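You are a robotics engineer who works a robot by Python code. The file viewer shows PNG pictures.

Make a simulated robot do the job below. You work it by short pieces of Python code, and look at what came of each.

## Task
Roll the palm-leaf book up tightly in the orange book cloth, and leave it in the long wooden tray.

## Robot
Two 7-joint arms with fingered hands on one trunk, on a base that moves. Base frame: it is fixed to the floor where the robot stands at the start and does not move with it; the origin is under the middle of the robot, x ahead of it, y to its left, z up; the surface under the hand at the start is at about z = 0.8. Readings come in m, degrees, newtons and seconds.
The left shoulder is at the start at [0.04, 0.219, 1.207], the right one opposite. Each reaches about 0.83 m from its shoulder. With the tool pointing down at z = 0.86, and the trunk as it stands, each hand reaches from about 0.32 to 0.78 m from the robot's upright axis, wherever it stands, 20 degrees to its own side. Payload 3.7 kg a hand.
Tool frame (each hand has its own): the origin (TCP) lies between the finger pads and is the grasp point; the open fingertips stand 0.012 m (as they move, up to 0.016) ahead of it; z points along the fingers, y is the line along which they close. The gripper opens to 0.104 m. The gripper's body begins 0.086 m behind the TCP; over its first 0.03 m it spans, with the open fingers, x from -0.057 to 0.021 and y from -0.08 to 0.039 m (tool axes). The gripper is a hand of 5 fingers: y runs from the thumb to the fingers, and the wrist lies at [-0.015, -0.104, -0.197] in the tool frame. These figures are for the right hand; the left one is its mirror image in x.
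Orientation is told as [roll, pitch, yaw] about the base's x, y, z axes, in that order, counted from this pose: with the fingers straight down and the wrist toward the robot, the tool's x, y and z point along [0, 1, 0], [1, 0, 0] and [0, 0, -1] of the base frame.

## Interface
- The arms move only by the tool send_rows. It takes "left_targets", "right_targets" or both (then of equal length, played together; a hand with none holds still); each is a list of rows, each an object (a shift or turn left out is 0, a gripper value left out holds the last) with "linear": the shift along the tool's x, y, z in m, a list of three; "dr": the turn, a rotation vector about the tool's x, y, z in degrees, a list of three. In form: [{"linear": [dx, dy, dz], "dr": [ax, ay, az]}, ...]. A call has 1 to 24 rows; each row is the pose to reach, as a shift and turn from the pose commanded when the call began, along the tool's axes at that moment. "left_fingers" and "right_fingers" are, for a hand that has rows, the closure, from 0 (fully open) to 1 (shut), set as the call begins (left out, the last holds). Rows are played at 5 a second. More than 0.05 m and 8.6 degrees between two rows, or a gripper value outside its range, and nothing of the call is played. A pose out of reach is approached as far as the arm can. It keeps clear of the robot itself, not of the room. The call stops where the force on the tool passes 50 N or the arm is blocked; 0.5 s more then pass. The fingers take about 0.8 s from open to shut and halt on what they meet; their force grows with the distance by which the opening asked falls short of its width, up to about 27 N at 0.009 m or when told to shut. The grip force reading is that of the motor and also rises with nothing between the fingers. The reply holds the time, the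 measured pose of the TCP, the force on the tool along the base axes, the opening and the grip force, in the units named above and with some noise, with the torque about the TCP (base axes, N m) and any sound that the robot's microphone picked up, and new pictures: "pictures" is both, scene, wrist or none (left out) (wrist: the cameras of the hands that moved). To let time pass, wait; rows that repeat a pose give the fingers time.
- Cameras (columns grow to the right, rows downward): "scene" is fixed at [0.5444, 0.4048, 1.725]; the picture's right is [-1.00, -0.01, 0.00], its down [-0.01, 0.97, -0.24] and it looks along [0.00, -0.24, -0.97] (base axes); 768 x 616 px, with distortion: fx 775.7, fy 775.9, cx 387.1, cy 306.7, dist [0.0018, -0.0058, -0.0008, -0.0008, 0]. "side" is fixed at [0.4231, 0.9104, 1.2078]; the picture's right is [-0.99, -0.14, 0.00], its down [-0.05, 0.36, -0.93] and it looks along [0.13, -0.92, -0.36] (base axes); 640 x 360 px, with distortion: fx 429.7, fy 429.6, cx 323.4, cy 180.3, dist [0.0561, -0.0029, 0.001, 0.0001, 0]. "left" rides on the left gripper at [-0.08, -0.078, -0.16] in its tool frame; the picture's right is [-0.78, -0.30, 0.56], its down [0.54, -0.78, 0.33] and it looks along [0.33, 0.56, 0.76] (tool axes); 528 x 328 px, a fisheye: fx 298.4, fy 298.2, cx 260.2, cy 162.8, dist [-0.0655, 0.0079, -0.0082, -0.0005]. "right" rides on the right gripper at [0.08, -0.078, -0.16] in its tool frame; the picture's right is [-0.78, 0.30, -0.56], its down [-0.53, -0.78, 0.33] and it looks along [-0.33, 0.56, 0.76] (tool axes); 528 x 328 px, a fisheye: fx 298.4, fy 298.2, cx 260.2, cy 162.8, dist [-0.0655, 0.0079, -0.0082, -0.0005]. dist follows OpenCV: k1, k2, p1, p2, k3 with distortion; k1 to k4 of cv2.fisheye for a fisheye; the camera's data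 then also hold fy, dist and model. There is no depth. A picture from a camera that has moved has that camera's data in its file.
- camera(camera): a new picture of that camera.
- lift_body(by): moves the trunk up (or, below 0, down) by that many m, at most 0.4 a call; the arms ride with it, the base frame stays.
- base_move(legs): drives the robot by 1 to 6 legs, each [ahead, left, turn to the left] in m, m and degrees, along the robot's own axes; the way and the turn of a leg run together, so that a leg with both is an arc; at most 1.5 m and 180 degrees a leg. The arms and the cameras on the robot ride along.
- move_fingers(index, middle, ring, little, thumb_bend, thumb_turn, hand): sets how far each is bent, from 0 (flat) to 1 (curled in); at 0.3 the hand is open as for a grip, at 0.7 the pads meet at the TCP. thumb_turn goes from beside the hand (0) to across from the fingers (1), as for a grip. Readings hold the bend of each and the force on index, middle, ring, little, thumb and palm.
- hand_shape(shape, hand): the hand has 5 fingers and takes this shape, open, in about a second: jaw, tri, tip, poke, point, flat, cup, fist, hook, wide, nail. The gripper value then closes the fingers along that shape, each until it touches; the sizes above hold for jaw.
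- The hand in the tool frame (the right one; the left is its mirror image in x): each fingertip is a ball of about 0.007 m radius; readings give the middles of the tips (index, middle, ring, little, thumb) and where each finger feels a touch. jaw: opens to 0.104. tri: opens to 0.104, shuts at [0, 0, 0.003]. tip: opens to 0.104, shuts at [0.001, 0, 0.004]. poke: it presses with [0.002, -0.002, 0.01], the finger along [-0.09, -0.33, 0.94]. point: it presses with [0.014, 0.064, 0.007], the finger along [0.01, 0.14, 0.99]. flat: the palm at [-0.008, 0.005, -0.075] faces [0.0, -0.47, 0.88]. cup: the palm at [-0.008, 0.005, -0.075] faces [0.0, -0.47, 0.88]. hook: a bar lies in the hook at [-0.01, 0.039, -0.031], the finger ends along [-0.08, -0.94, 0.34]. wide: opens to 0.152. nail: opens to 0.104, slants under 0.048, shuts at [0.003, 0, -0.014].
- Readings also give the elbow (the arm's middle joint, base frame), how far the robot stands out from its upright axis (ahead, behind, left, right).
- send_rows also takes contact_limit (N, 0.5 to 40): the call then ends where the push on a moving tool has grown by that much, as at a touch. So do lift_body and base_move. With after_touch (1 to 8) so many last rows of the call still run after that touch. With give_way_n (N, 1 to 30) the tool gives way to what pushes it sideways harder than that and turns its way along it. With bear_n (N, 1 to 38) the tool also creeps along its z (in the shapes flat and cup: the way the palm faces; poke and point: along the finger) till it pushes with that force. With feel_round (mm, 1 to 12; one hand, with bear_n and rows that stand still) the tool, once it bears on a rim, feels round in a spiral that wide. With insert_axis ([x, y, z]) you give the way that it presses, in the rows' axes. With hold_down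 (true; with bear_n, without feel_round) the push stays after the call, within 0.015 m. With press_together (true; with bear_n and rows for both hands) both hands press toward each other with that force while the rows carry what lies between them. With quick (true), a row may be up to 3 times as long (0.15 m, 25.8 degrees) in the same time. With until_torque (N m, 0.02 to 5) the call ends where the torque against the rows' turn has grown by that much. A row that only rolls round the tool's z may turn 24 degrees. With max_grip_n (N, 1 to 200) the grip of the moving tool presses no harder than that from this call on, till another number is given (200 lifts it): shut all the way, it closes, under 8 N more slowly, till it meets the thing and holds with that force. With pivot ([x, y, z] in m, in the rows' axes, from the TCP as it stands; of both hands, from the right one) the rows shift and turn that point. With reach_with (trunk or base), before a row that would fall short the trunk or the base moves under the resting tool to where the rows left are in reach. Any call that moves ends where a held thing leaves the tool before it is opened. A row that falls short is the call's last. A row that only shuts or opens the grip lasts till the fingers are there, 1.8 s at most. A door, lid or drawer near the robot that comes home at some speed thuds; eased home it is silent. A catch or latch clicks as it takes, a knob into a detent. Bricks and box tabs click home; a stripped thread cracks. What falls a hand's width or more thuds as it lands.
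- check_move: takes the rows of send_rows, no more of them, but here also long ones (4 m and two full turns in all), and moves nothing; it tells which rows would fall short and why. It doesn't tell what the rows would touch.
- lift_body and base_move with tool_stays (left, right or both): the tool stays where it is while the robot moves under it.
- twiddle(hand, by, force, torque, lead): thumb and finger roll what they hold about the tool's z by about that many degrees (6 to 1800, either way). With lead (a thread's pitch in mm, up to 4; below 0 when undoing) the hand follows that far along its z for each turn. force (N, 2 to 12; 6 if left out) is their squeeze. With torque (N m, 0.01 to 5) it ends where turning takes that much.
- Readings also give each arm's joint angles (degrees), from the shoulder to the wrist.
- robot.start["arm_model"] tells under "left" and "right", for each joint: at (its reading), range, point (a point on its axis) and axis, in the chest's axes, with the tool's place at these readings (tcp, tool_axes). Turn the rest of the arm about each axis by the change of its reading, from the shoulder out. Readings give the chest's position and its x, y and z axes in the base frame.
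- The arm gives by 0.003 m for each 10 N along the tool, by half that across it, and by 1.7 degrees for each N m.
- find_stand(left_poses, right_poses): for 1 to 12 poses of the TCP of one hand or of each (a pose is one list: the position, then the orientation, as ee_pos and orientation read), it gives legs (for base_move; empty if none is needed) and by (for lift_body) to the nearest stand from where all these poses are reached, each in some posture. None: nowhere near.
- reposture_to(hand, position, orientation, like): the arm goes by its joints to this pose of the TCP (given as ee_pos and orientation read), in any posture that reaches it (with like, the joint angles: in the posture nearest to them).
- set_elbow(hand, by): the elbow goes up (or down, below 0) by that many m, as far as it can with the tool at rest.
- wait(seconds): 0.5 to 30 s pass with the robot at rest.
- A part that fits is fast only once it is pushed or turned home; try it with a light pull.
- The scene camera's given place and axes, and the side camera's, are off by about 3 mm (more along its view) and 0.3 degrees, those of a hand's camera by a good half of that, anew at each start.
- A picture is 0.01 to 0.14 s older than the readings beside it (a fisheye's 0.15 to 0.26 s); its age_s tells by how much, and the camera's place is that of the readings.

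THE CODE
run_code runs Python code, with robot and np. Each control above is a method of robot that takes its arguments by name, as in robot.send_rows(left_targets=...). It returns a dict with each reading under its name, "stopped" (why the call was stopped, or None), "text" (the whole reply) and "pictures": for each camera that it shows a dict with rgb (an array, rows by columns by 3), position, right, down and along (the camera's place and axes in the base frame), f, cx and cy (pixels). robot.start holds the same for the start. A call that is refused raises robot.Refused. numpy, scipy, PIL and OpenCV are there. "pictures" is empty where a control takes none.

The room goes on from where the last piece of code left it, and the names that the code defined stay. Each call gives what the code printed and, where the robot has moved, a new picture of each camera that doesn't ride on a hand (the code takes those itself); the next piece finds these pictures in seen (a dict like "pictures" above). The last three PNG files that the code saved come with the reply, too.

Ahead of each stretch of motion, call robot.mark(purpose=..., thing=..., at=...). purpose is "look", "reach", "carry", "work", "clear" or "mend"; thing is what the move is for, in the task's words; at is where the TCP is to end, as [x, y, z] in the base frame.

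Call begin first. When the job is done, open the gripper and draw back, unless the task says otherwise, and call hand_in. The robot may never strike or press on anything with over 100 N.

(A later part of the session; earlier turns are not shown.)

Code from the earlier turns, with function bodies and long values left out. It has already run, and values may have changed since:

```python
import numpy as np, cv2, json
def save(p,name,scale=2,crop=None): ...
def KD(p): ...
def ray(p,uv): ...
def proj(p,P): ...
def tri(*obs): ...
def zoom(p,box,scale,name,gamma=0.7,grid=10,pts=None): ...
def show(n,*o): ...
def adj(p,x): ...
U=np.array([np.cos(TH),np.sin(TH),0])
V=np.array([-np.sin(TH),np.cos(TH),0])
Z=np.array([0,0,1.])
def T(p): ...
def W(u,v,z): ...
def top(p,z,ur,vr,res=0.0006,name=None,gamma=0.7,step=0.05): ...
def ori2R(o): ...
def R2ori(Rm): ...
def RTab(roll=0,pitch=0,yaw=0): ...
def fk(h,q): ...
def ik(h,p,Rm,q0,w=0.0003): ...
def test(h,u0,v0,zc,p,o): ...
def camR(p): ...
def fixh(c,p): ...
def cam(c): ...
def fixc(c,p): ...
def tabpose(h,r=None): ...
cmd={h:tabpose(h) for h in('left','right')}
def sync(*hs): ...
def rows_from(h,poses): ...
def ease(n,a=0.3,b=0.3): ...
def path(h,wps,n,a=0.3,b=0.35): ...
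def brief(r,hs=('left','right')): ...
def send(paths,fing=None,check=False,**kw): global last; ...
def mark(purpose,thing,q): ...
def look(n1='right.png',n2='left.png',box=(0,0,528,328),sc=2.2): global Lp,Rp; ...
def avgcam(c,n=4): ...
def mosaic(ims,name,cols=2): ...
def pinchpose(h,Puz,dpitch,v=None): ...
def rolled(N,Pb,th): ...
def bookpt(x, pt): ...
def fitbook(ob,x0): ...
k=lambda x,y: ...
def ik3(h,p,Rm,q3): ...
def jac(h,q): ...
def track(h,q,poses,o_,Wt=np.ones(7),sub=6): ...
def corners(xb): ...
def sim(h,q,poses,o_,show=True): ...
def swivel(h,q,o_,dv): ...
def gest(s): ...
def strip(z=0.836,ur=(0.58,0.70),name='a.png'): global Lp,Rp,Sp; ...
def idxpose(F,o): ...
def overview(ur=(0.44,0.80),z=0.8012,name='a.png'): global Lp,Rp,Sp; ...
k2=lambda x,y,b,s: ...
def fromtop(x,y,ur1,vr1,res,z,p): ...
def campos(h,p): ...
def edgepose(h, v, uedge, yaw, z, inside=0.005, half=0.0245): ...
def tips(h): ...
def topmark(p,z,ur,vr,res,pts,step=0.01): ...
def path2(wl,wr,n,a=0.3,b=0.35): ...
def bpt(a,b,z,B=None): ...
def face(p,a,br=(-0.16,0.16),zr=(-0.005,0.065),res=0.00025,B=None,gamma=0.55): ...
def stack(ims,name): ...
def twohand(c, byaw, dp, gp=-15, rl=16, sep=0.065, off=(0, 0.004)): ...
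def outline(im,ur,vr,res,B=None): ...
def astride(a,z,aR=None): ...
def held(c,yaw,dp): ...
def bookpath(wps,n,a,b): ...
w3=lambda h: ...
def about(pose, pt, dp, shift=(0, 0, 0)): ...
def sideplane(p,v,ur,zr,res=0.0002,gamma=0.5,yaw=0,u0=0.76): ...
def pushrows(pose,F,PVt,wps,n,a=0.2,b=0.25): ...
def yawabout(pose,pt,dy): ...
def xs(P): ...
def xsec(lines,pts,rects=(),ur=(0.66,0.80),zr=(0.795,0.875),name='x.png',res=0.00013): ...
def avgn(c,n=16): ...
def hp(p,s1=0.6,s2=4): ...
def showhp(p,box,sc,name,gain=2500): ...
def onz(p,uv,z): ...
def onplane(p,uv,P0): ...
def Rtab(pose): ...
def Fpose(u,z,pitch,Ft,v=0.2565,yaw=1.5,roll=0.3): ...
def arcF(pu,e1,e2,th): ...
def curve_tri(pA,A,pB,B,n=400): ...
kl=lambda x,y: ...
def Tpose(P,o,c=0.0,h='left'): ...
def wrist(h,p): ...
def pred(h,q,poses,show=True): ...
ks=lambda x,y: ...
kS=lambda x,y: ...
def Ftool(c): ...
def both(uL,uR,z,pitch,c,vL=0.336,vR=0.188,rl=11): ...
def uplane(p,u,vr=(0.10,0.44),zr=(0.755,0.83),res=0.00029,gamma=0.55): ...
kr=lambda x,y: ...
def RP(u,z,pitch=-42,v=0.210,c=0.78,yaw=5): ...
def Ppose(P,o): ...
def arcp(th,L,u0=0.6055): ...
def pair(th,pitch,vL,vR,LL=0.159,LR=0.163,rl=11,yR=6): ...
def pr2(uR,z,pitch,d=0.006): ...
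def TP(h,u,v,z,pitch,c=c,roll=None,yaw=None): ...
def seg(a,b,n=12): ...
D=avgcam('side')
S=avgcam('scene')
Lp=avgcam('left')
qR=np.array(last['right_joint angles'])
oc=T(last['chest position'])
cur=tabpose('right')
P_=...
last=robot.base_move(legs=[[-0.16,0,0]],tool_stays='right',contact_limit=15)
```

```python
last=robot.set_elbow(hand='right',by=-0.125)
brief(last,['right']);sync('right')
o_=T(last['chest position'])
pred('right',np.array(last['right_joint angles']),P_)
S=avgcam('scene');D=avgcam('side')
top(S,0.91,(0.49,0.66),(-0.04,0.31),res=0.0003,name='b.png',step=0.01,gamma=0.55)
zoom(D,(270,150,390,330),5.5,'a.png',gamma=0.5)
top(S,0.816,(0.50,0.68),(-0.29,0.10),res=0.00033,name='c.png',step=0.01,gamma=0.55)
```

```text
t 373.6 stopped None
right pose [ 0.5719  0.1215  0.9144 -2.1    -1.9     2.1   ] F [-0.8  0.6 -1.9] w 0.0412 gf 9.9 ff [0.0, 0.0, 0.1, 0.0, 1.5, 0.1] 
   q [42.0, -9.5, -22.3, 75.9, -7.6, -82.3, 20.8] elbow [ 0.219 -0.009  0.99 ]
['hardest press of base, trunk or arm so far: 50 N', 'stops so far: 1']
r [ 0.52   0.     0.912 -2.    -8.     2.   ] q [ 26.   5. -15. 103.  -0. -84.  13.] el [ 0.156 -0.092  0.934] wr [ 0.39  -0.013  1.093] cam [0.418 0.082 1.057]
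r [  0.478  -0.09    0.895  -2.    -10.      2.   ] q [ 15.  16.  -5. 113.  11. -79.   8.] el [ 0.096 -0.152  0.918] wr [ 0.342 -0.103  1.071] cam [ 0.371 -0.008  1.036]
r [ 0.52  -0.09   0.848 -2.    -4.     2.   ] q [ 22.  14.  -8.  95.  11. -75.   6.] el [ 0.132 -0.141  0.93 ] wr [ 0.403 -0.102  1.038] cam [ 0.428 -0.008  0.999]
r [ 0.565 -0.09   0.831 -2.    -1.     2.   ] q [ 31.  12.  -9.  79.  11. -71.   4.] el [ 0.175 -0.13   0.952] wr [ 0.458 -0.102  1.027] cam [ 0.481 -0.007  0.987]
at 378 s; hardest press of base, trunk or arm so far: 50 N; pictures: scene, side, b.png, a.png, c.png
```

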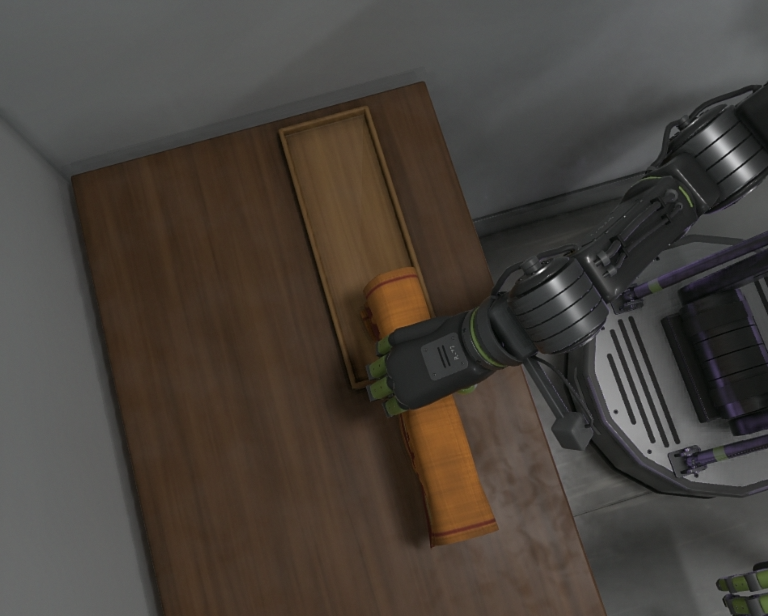

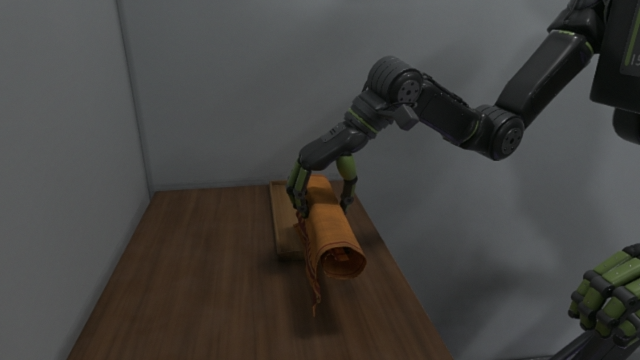

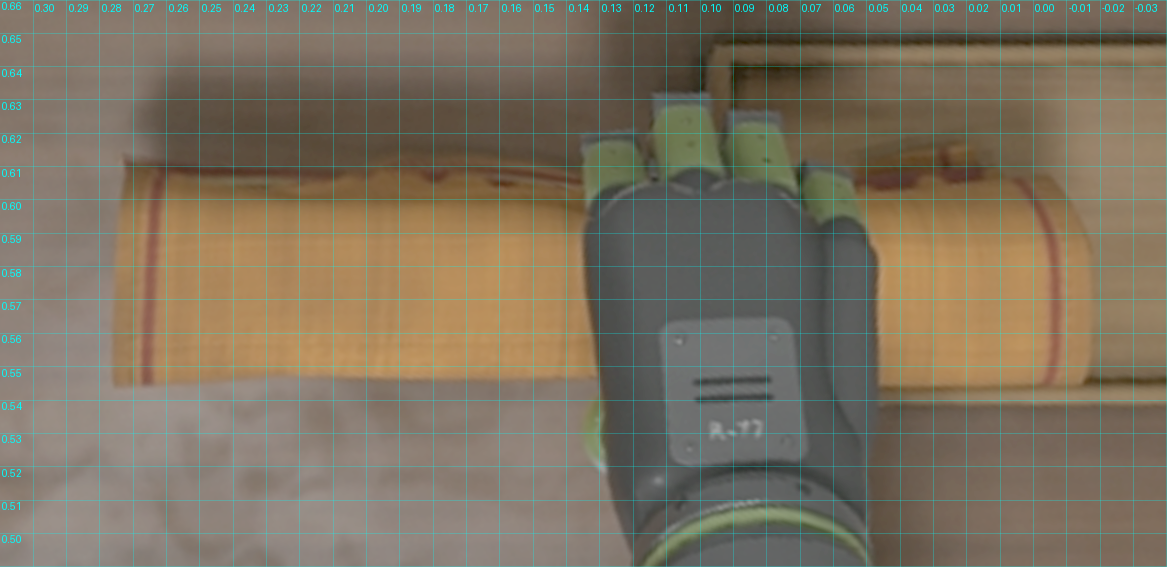

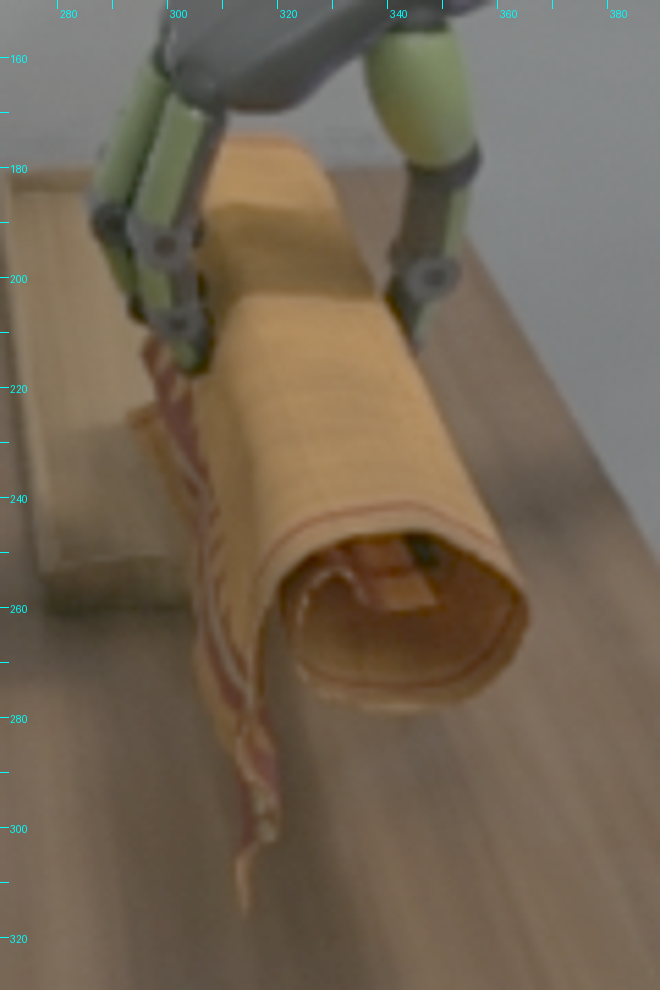

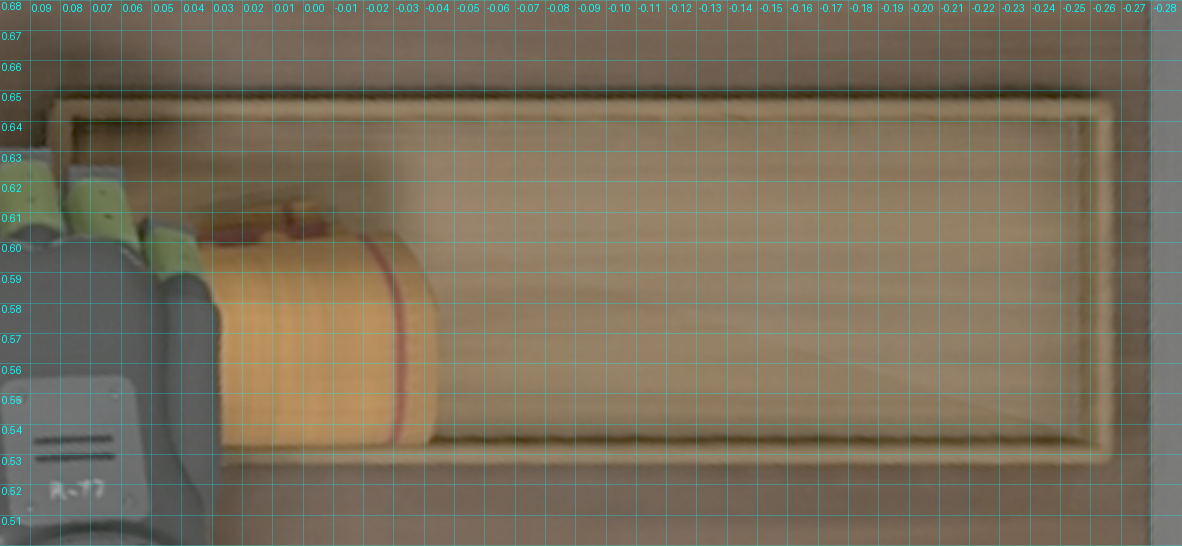

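```python
def onv(p,uv,v):
    o,d=ray(p,uv);o=T(o);d=np.array([d@U,d@V,d@Z]);return o+d*(v-o[1])/d[1]
for nm,uv,v in (('left top',(343,246.5),0.2755),('left bottom',(344,279),0.2755),('left near',(365.5,261),0.2755),('left far',(320,260),0.2755),('hem left',(314,316),0.273),('hem right',(292.5,224),-0.005),('right top',(316,173.5),-0.015),('mid top (shadow edge)',(322,203.5),0.125),('thumb tip bottom',(345,213),0.122),('index bottom',(304,217.5),0.128)):
    print(nm,np.round(onv(D,uv,v),4))
print(tips('right'))
look()
```

```text
left top [0.5729 0.2755 0.9314]
left bottom [0.5708 0.2755 0.8834]
left near [0.5431 0.2755 0.9074]
left far [0.6021 0.2755 0.9149]
hem left [0.6101 0.273  0.8287]
hem right [ 0.6118 -0.005   0.824 ]
right top [ 0.5638 -0.015   0.9214]
mid top (shadow edge) [0.5751 0.125  0.923 ]
thumb tip bottom [0.5369 0.122  0.9019]
index bottom [0.6044 0.128  0.9023]
[[0.5997 0.1278 0.9118]
 [0.5985 0.1113 0.9115]
 [0.5986 0.094  0.9165]
 [0.5953 0.0799 0.9283]
 [0.54   0.1219 0.9099]]
at 382 s; hardest press of base, trunk or arm so far: 50 N; pictures: right.png, left.png
```

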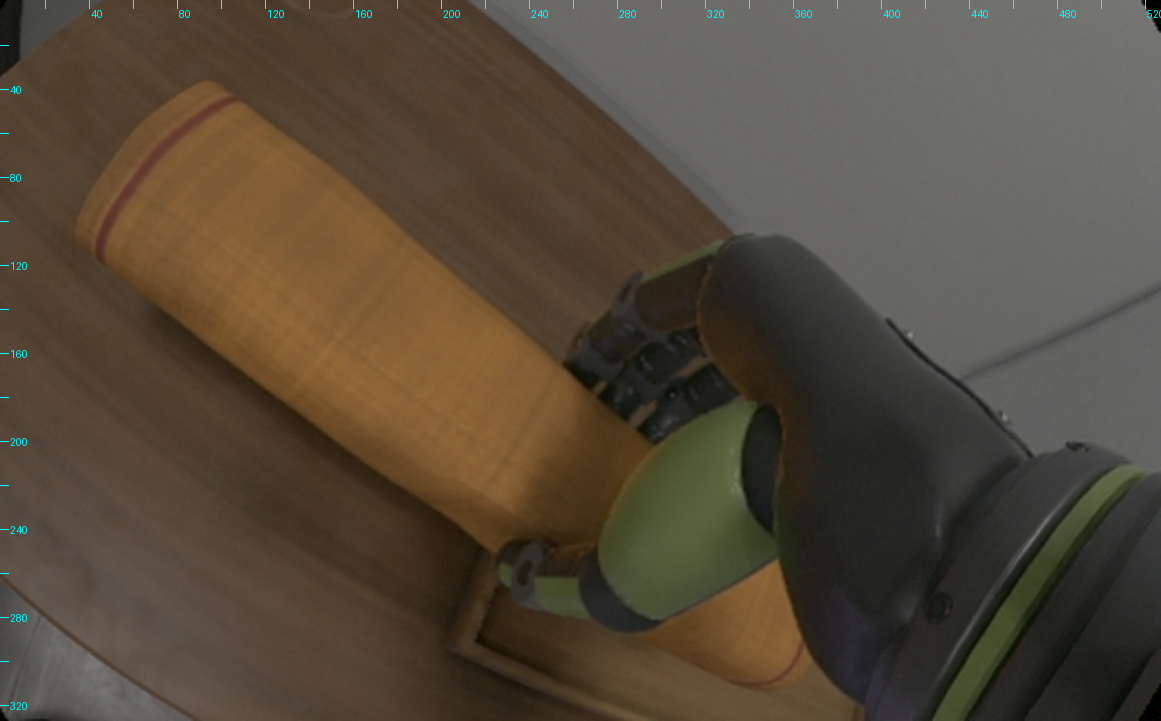

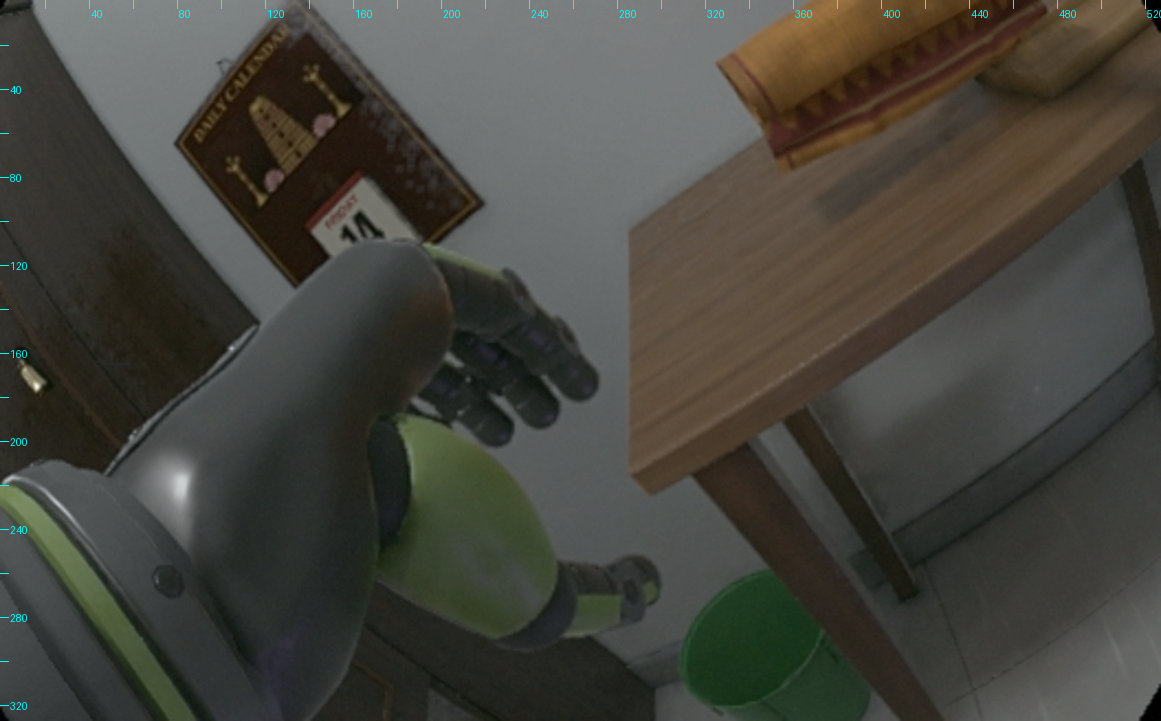

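```python
o_=T(last['chest position'])
w2=[np.r_[0.535,0.05,0.921,-3,-4,2],np.r_[0.485,-0.05,0.920,-3.5,-6,2],np.r_[0.474,-0.095,0.908,-3.5,-6,2],np.r_[0.474,-0.100,0.892,-3.5,-6,2]]
pr=path('right',w2,18,a=0.35,b=0.4)
pred('right',np.array(last['right_joint angles']),w2)
rr=robot.check_move(right_targets=rows_from('right',pr));print(rr['text'][:30])
if rr['text'].startswith('every row'):
    mark('carry','palm-leaf book in the orange book cloth',w2[-1])
    send({'right':pr})
    S=avgcam('scene');D=avgcam('side')
    zoom(D,(270,130,430,280),6,'a.png',gamma=0.5)
    top(S,0.816,(0.42,0.68),(-0.29,0.10),res=0.00033,name='c.png',step=0.01,gamma=0.55)
    Rp=cam('right');zoom(Rp,(0,0,528,328),2.2,'right.png',grid=20)
```

```text
r [ 0.535  0.05   0.921 -3.    -4.     2.   ] q [ 33.  -1. -19.  94.  -4. -88.  16.] el [ 0.189 -0.055  0.954] wr [0.418 0.041 1.111] cam [0.443 0.135 1.071]
r [ 0.485 -0.05   0.92  -3.5   -6.     2.   ] q [ 23.  10. -10. 111.   5. -90.   9.] el [ 0.137 -0.121  0.927] wr [ 0.361 -0.057  1.106] cam [0.388 0.036 1.066]
r [ 0.474 -0.095  0.908 -3.5   -6.     2.   ] q [ 19.  15.  -5. 113.  10. -87.   6.] el [ 0.115 -0.148  0.924] wr [ 0.35  -0.102  1.094] cam [ 0.377 -0.009  1.054]
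r [ 0.474 -0.1    0.892 -3.5   -6.     2.   ] q [ 17.  15.  -4. 111.  10. -84.   6.] el [ 0.106 -0.149  0.92 ] wr [ 0.35  -0.107  1.078] cam [ 0.377 -0.014  1.038]
every row is in reach
right fi
t 390.4 stopped None
right pose [ 0.4719 -0.0999  0.8915 -3.5    -5.9     1.9   ] F [ 0.3  0.1 -1.1] w 0.0412 gf 10.2 ff [0.1, 0.0, 0.0, 0.0, 1.5, 0.1] 
   q [20.8, 31.7, -19.0, 111.3, 19.0, -79.3, 23.5] elbow [ 0.109 -0.227  0.958]
["right joints allow a turn about the tool's z of: [110.0, -200.0]", 'hardest press of base, trunk or arm so far: 50 N', 'stops so far: 1']
at 391 s; hardest press of base, trunk or arm so far: 50 N; pictures: scene, side, a.png, c.png, right.png
```

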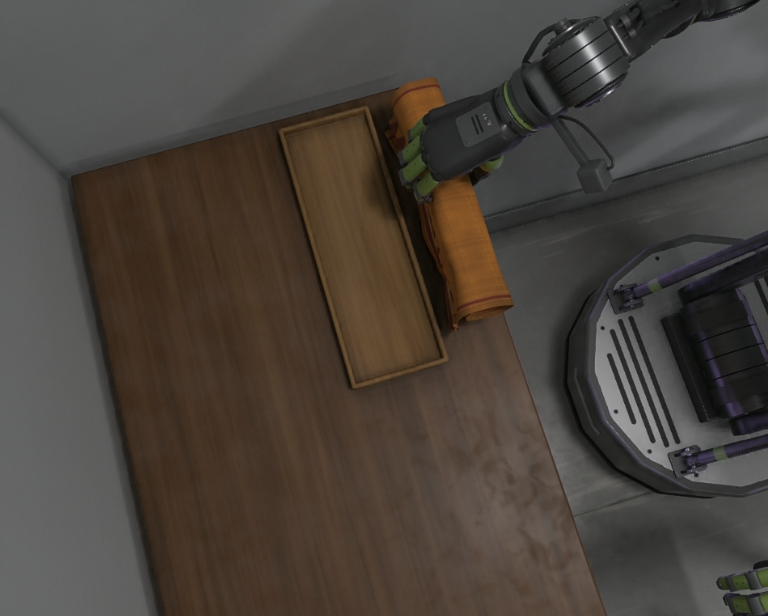

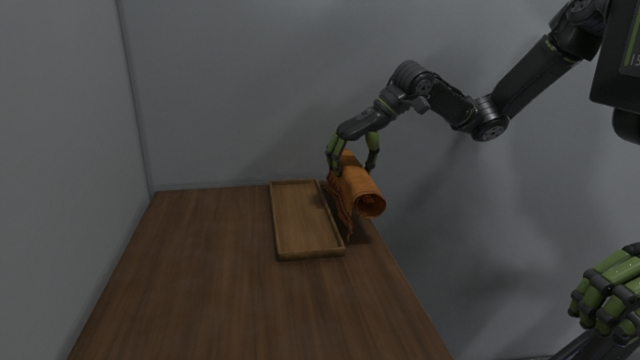

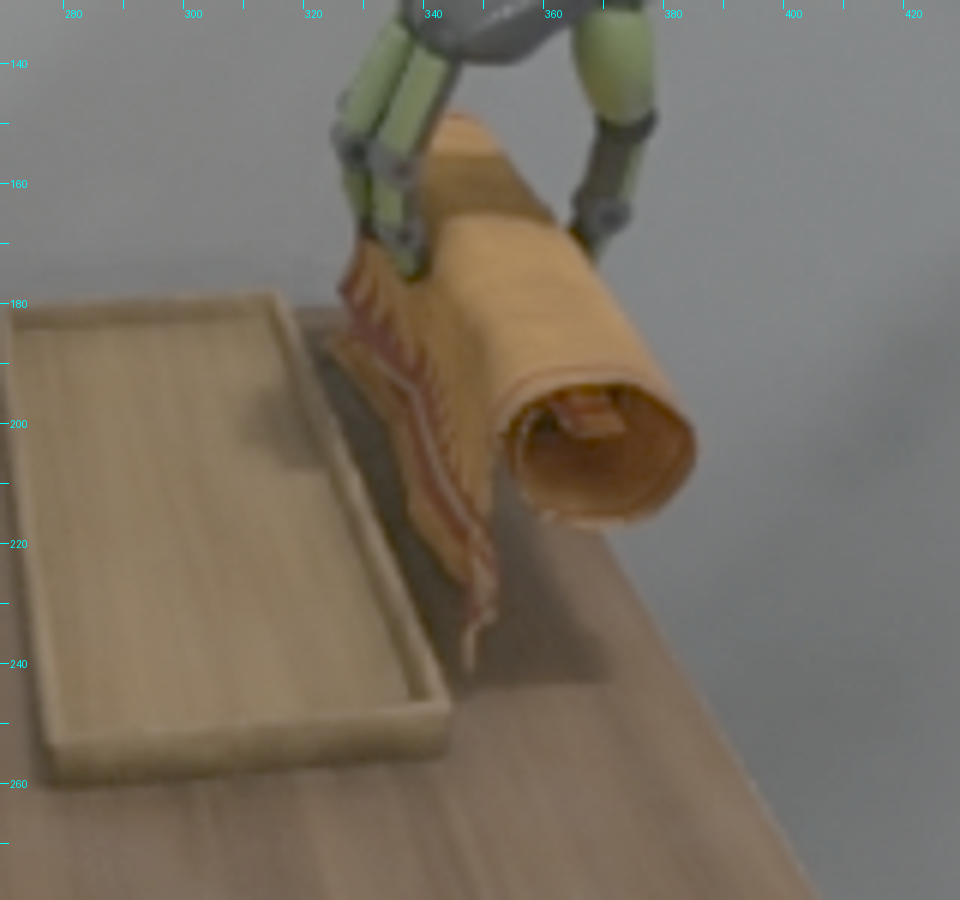

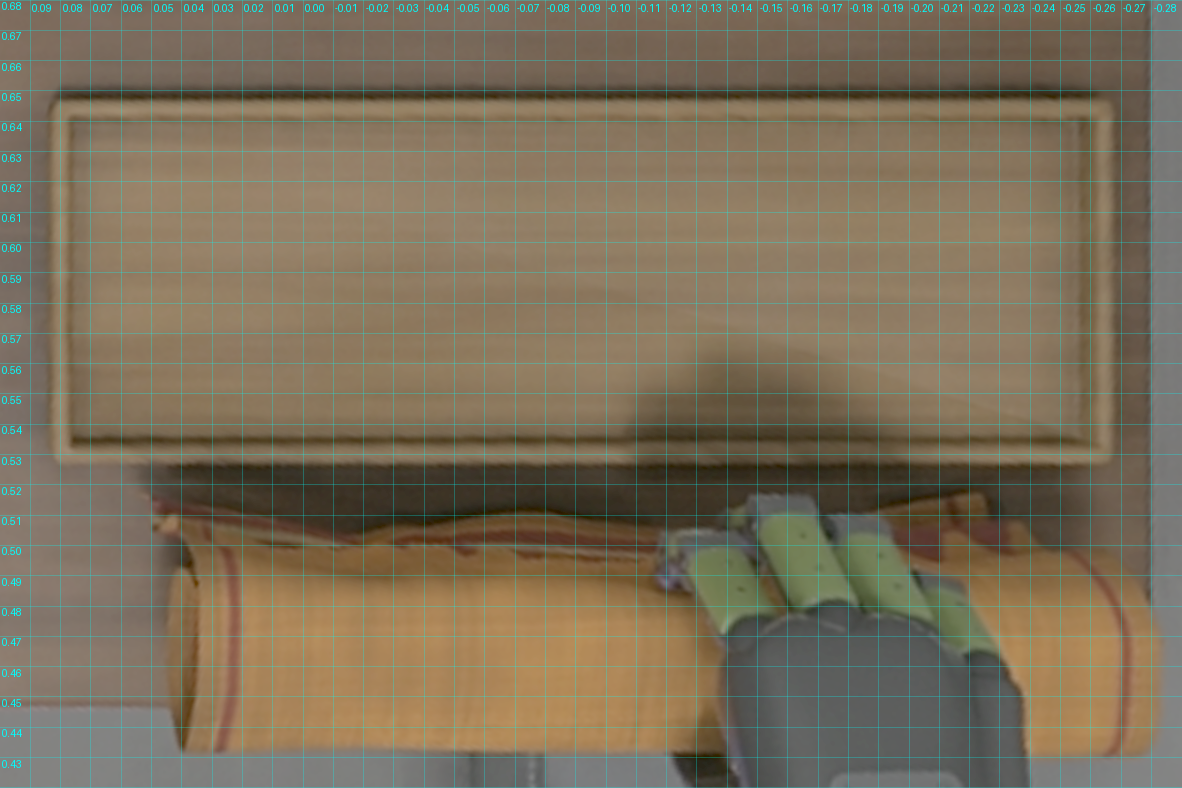

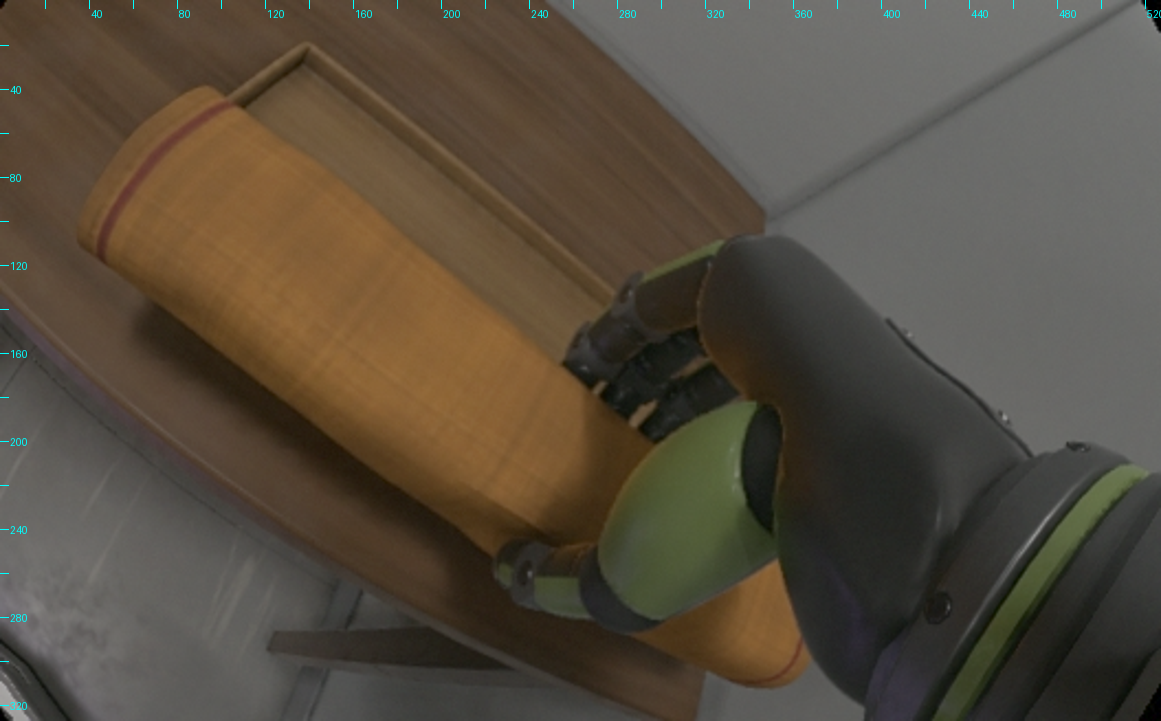

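```python
zoom(S,(460,110,768,260),3.6,'a.png',gamma=0.55)
for uv in [(500,232),(600,204),(760,160)]: print(np.round(onz(S,uv,0.0),3))
print('hem left',np.round(onv(D,(347.5,242),0.052),4),'hem right',np.round(onv(D,(323,187),-0.226),4),'left bottom',np.round(onv(D,(370,217.5),0.054),4),'left top',np.round(onv(D,(368,193.5),0.054),4),'right top',np.round(onv(D,(345,148.5),-0.237),4))
print(last['stands out'],last['robot x, y, heading'])
```

```text
[ 0.219 -0.294  0.   ]
[-0.031 -0.293  0.   ]
[-0.439 -0.289  0.   ]
hem left [0.5155 0.052  0.8074] hem right [ 0.5158 -0.226   0.8052] left bottom [0.4749 0.054  0.8555] left top [0.4805 0.054  0.9035] right top [ 0.4599 -0.237   0.8976]
[0.577, 0.311, 0.381, 0.455] [-0.0859, 0.1337, 16.6]
at 391 s; hardest press of base, trunk or arm so far: 50 N; pictures: a.png
```

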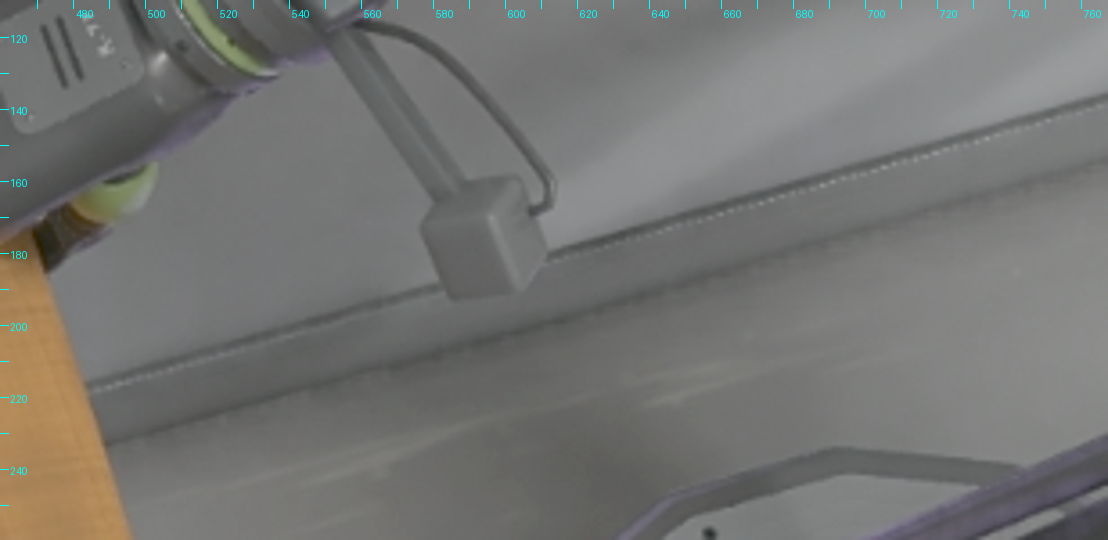

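```python
mark('carry','palm-leaf book in the orange book cloth',np.r_[0.548,-0.1,0.853])
last=robot.set_elbow(hand='right',by=-0.045)
brief(last,['right']);print(last['stands out'])
w3=[np.r_[0.490,-0.100,0.889,-4,-6,2],np.r_[0.506,-0.100,0.887,-4,-5.5,2],np.r_[0.522,-0.100,0.879,-4,-5,2],np.r_[0.536,-0.100,0.864,-4,-4,2],np.r_[0.548,-0.100,0.853,-4,-3,2]]
pr=path('right',w3,13,a=0.25,b=0.3)
if T(last['right_elbow'])[1]>-0.17:
    send({'right':pr});print(last['stands out'])
S=avgcam('scene');D=avgcam('side')
zoom(D,(250,130,410,280),6,'a.png',gamma=0.5)
top(S,0.816,(0.45,0.68),(-0.29,0.10),res=0.00033,name='c.png',step=0.01,gamma=0.55)
Rp=cam('right');zoom(Rp,(0,0,528,328),2.2,'right.png',grid=20)
```

```text
t 391.9 stopped None
right pose [ 0.4739 -0.0993  0.8921 -3.6    -5.9     1.9   ] F [-1.4  0.5 -2.4] w 0.0412 gf 9.8 ff [0.1, 0.0, 0.0, 0.0, 1.4, 0.1] 
   q [16.8, 11.9, -2.1, 111.2, 8.7, -84.2, 2.4] elbow [ 0.104 -0.13   0.919]
['hardest press of base, trunk or arm so far: 50 N', 'stops so far: 1']
[0.577, 0.311, 0.381, 0.341]
t 395.1 stopped None
right pose [ 0.5487 -0.0995  0.8513 -4.     -3.3     1.9   ] F [-1.5 -1.  -2.3] w 0.0412 gf 10.2 ff [0.0, 0.0, 0.0, 0.0, 1.5, 0.0] 
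   q [27.9, 12.7, -8.1, 88.0, 9.3, -74.0, 3.8] elbow [ 0.159 -0.136  0.946]
["right joints allow a turn about the tool's z of: [120.0, -100.0]", 'hardest press of base, trunk or arm so far: 50 N', 'stops so far: 1']
[0.653, 0.311, 0.381, 0.345]
at 398 s; hardest press of base, trunk or arm so far: 50 N; pictures: scene, side, a.png, c.png, right.png
```

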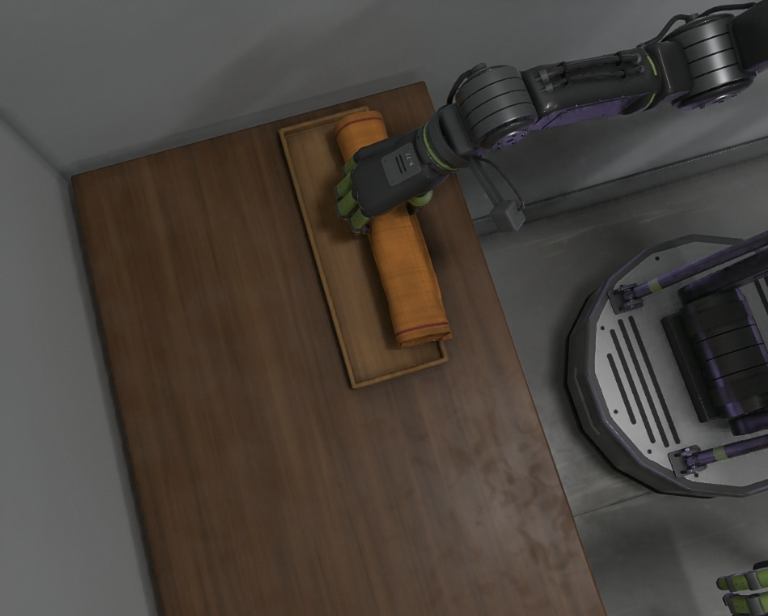

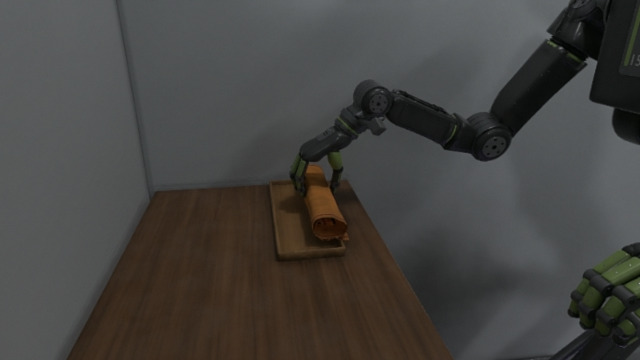

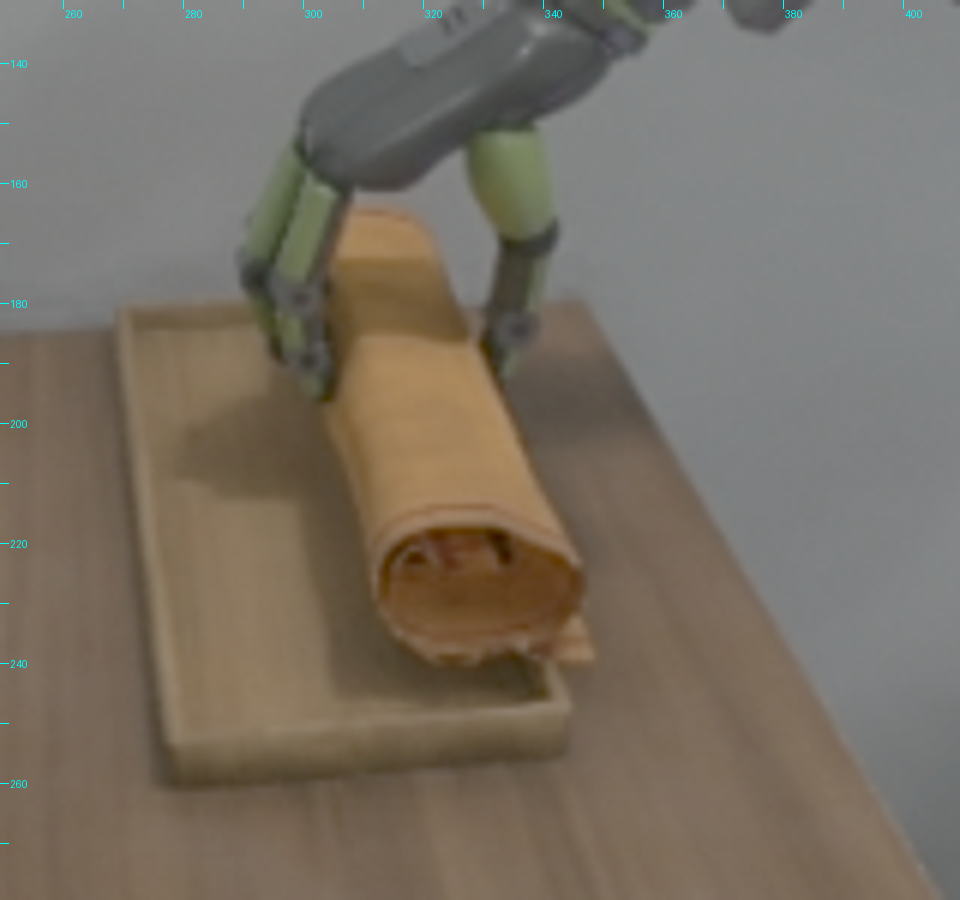

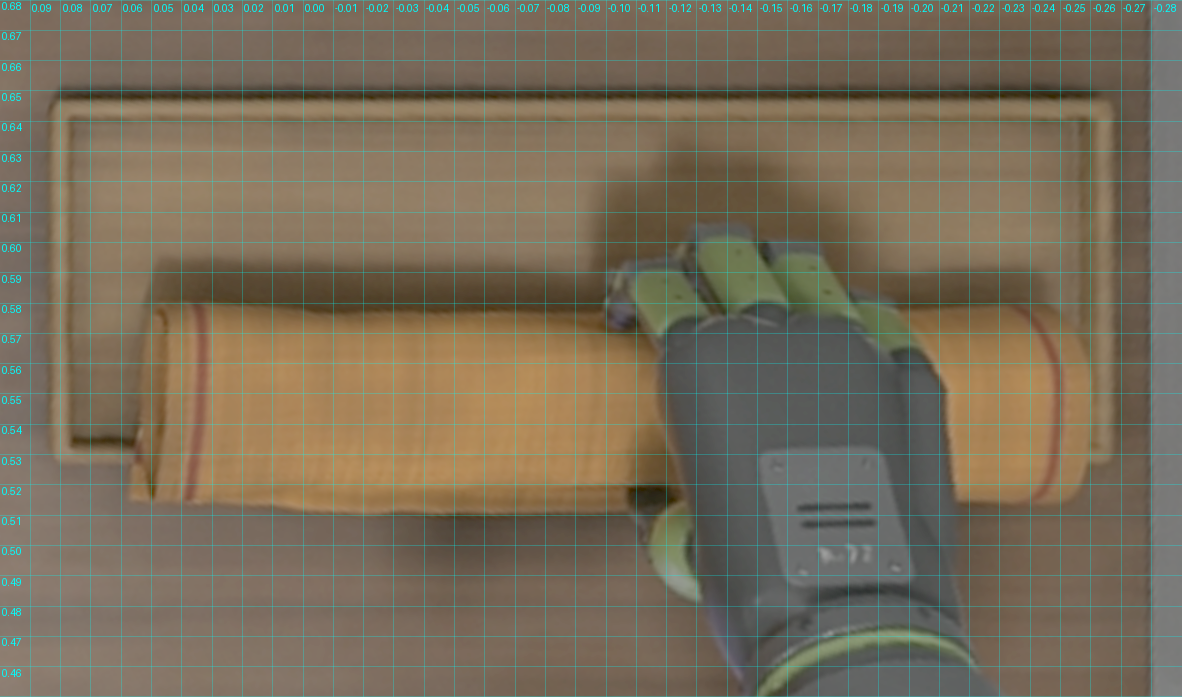

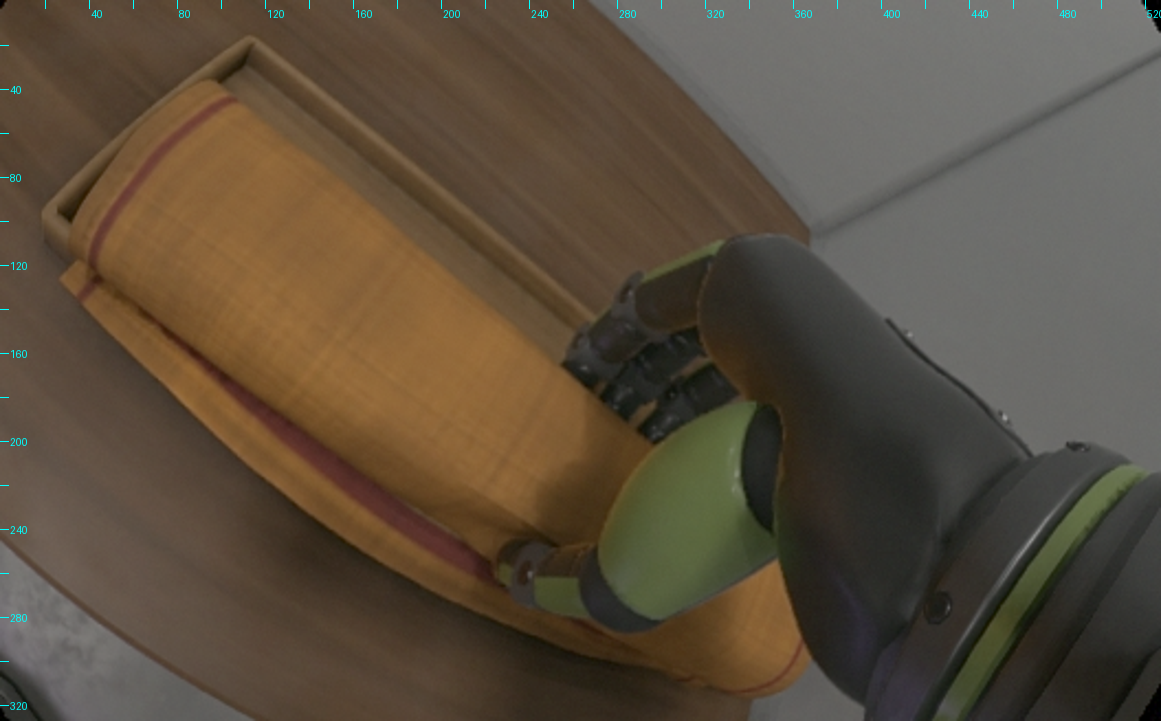

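```python
w4=[np.r_[0.560,-0.100,0.850,-3.7,-2,2],np.r_[0.5660,-0.100,0.8455,-3.5,-1.3,2],np.r_[0.5668,-0.100,0.837,-3.3,-1,2],np.r_[0.5672,-0.100,0.8295,-3.2,-1,2]]
pr=path('right',w4,10,a=0.25,b=0.4)
mark('carry','palm-leaf book in the orange book cloth',w4[-1])
send({'right':pr},contact_limit=5);print(last['stands out']);print(tips('right'),last.get('right_touch'))
S=avgcam('scene');D=avgcam('side')
zoom(D,(250,140,390,275),7,'a.png',gamma=0.5)
top(S,0.816,(0.49,0.68),(-0.29,0.10),res=0.00033,name='c.png',step=0.01,gamma=0.55)
Rp=cam('right');zoom(Rp,(0,0,528,328),2.2,'right.png',grid=20)
```

```text
t 399.8 stopped None
right pose [ 0.5669 -0.0993  0.8328 -3.5    -1.4     2.1   ] F [ 0.5 -0.7  3.3] w 0.0411 gf 9.5 ff [0.1, 0.0, 0.0, 0.0, 1.5, 0.1] 
   q [31.5, 11.7, -8.6, 78.6, 9.9, -70.3, 2.6] elbow [ 0.175 -0.127  0.955]
["right joints allow a turn about the tool's z of: [100.0, -80.0]", 'hardest press of base, trunk or arm so far: 50 N', 'stops so far: 1']
[0.673, 0.311, 0.382, 0.339]
[[ 0.5947 -0.093   0.8299]
 [ 0.5935 -0.1095  0.8299]
 [ 0.5936 -0.1266  0.8354]
 [ 0.5904 -0.1404  0.8475]
 [ 0.535  -0.0989  0.8285]] [None, None, None, None, [-0.0001, -0.0252, 0.0033]]
at 406 s; hardest press of base, trunk or arm so far: 50 N; pictures: scene, side, a.png, c.png, right.png
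```

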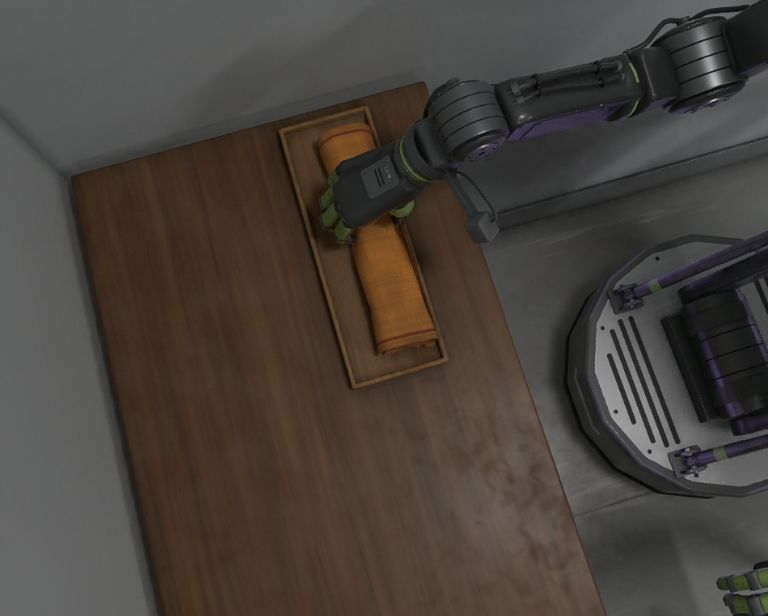

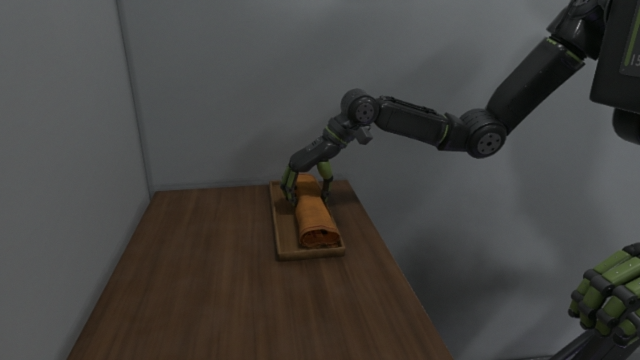

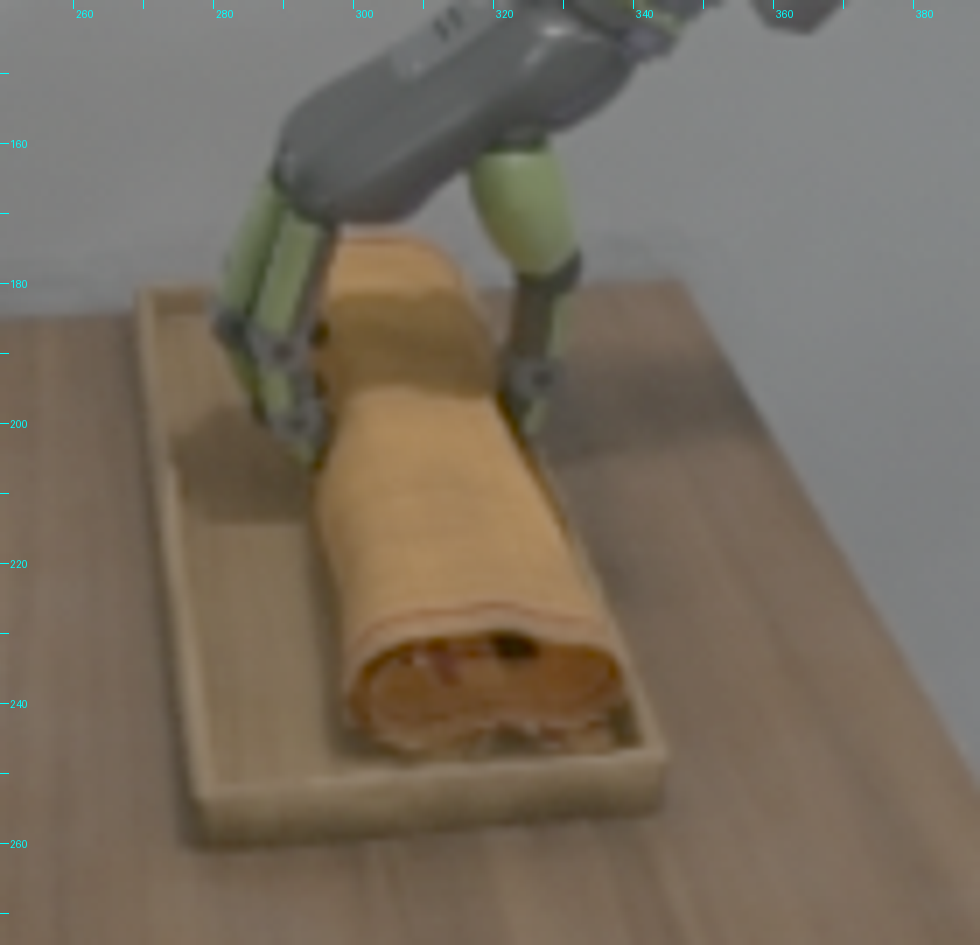

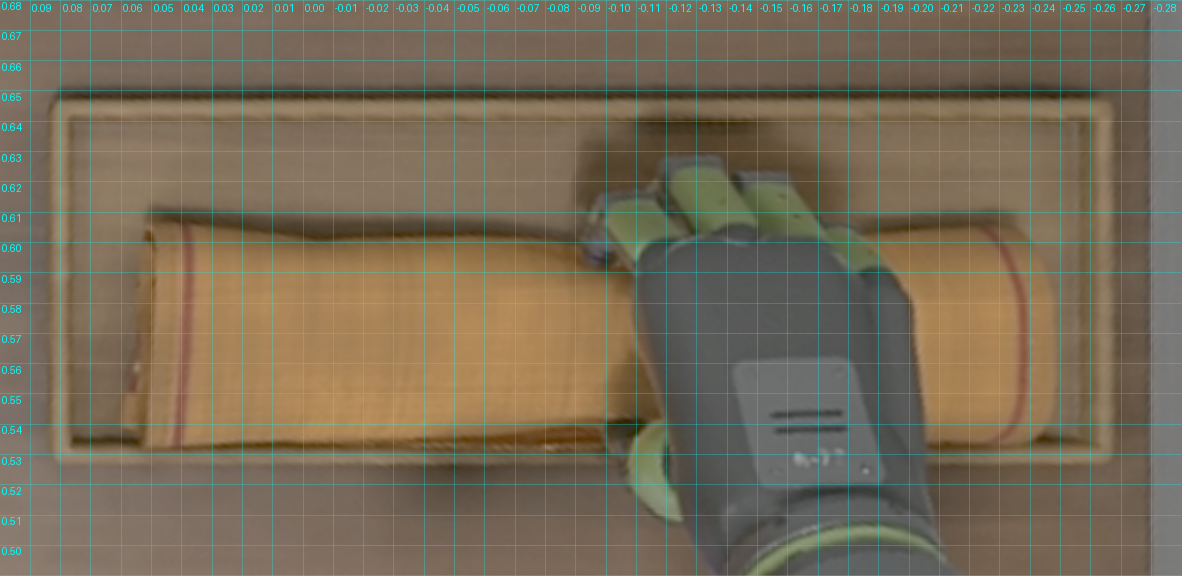

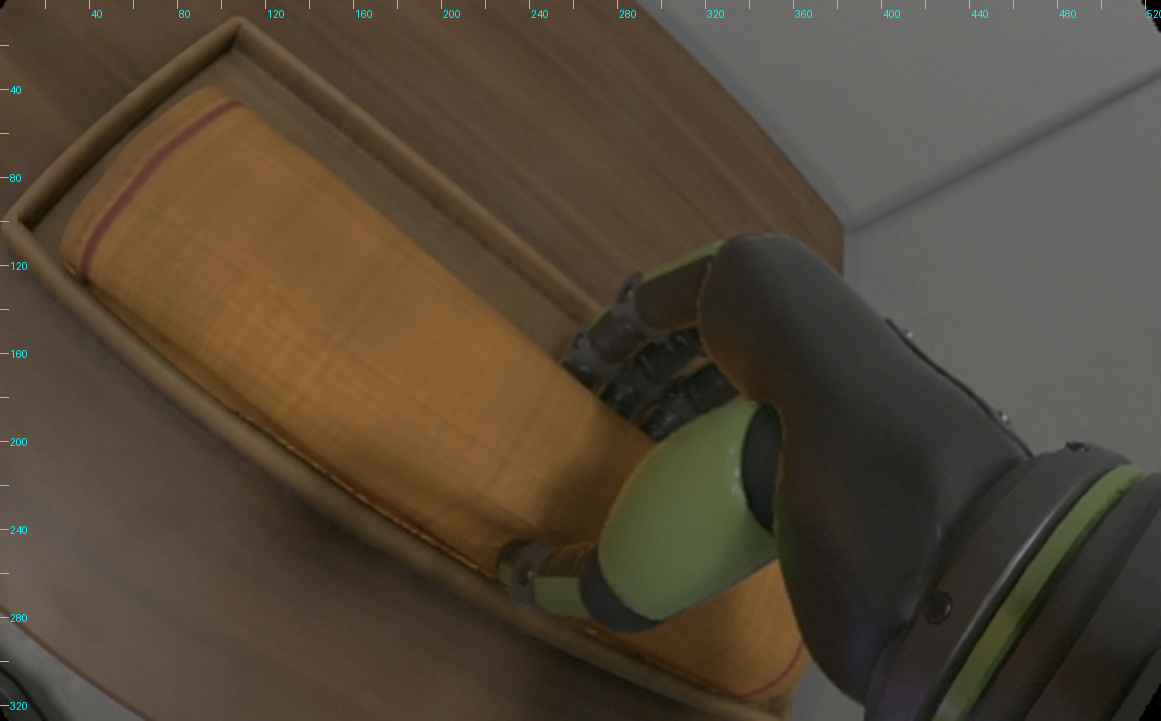

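```python
g=cmd['right'].copy();g[2]=0.8335
pr=np.vstack([path('right',[g],2),[g]*2])
mark('clear','palm-leaf book in the orange book cloth',g)
send({'right':pr},{'right':0.46});print(tips('right'),last.get('right_touch'))
S=avgcam('scene');D=avgcam('side')
zoom(D,(250,140,390,275),7,'a.png',gamma=0.5)
top(S,0.816,(0.49,0.68),(-0.29,0.10),res=0.00033,name='c.png',step=0.01,gamma=0.55)
Rp=avgcam('right');zoom(Rp,(150,110,380,320),5,'right.png',gamma=0.5)
```

```text
t 407.3 stopped None
right pose [ 0.5685 -0.0988  0.8328 -3.5    -1.2     2.1   ] F [-0.1  0.1  1. ] w 0.0561 gf 0.1 ff [0.1, 0.1, 0.1, 0.1, 0.0, 0.0] 
   q [31.7, 11.7, -8.7, 78.6, 9.9, -70.6, 2.7] elbow [ 0.177 -0.128  0.953]
["right joints allow a turn about the tool's z of: [100.0, -80.0]", 'hardest press of base, trunk or arm so far: 50 N', 'stops so far: 1']
[[ 0.6048 -0.0917  0.8295]
 [ 0.6047 -0.1081  0.8299]
 [ 0.6051 -0.1259  0.8348]
 [ 0.6075 -0.1396  0.8485]
 [ 0.5327 -0.1007  0.829 ]] None
at 407 s; hardest press of base, trunk or arm so far: 50 N; pictures: scene, side, a.png, c.png, right.png
```

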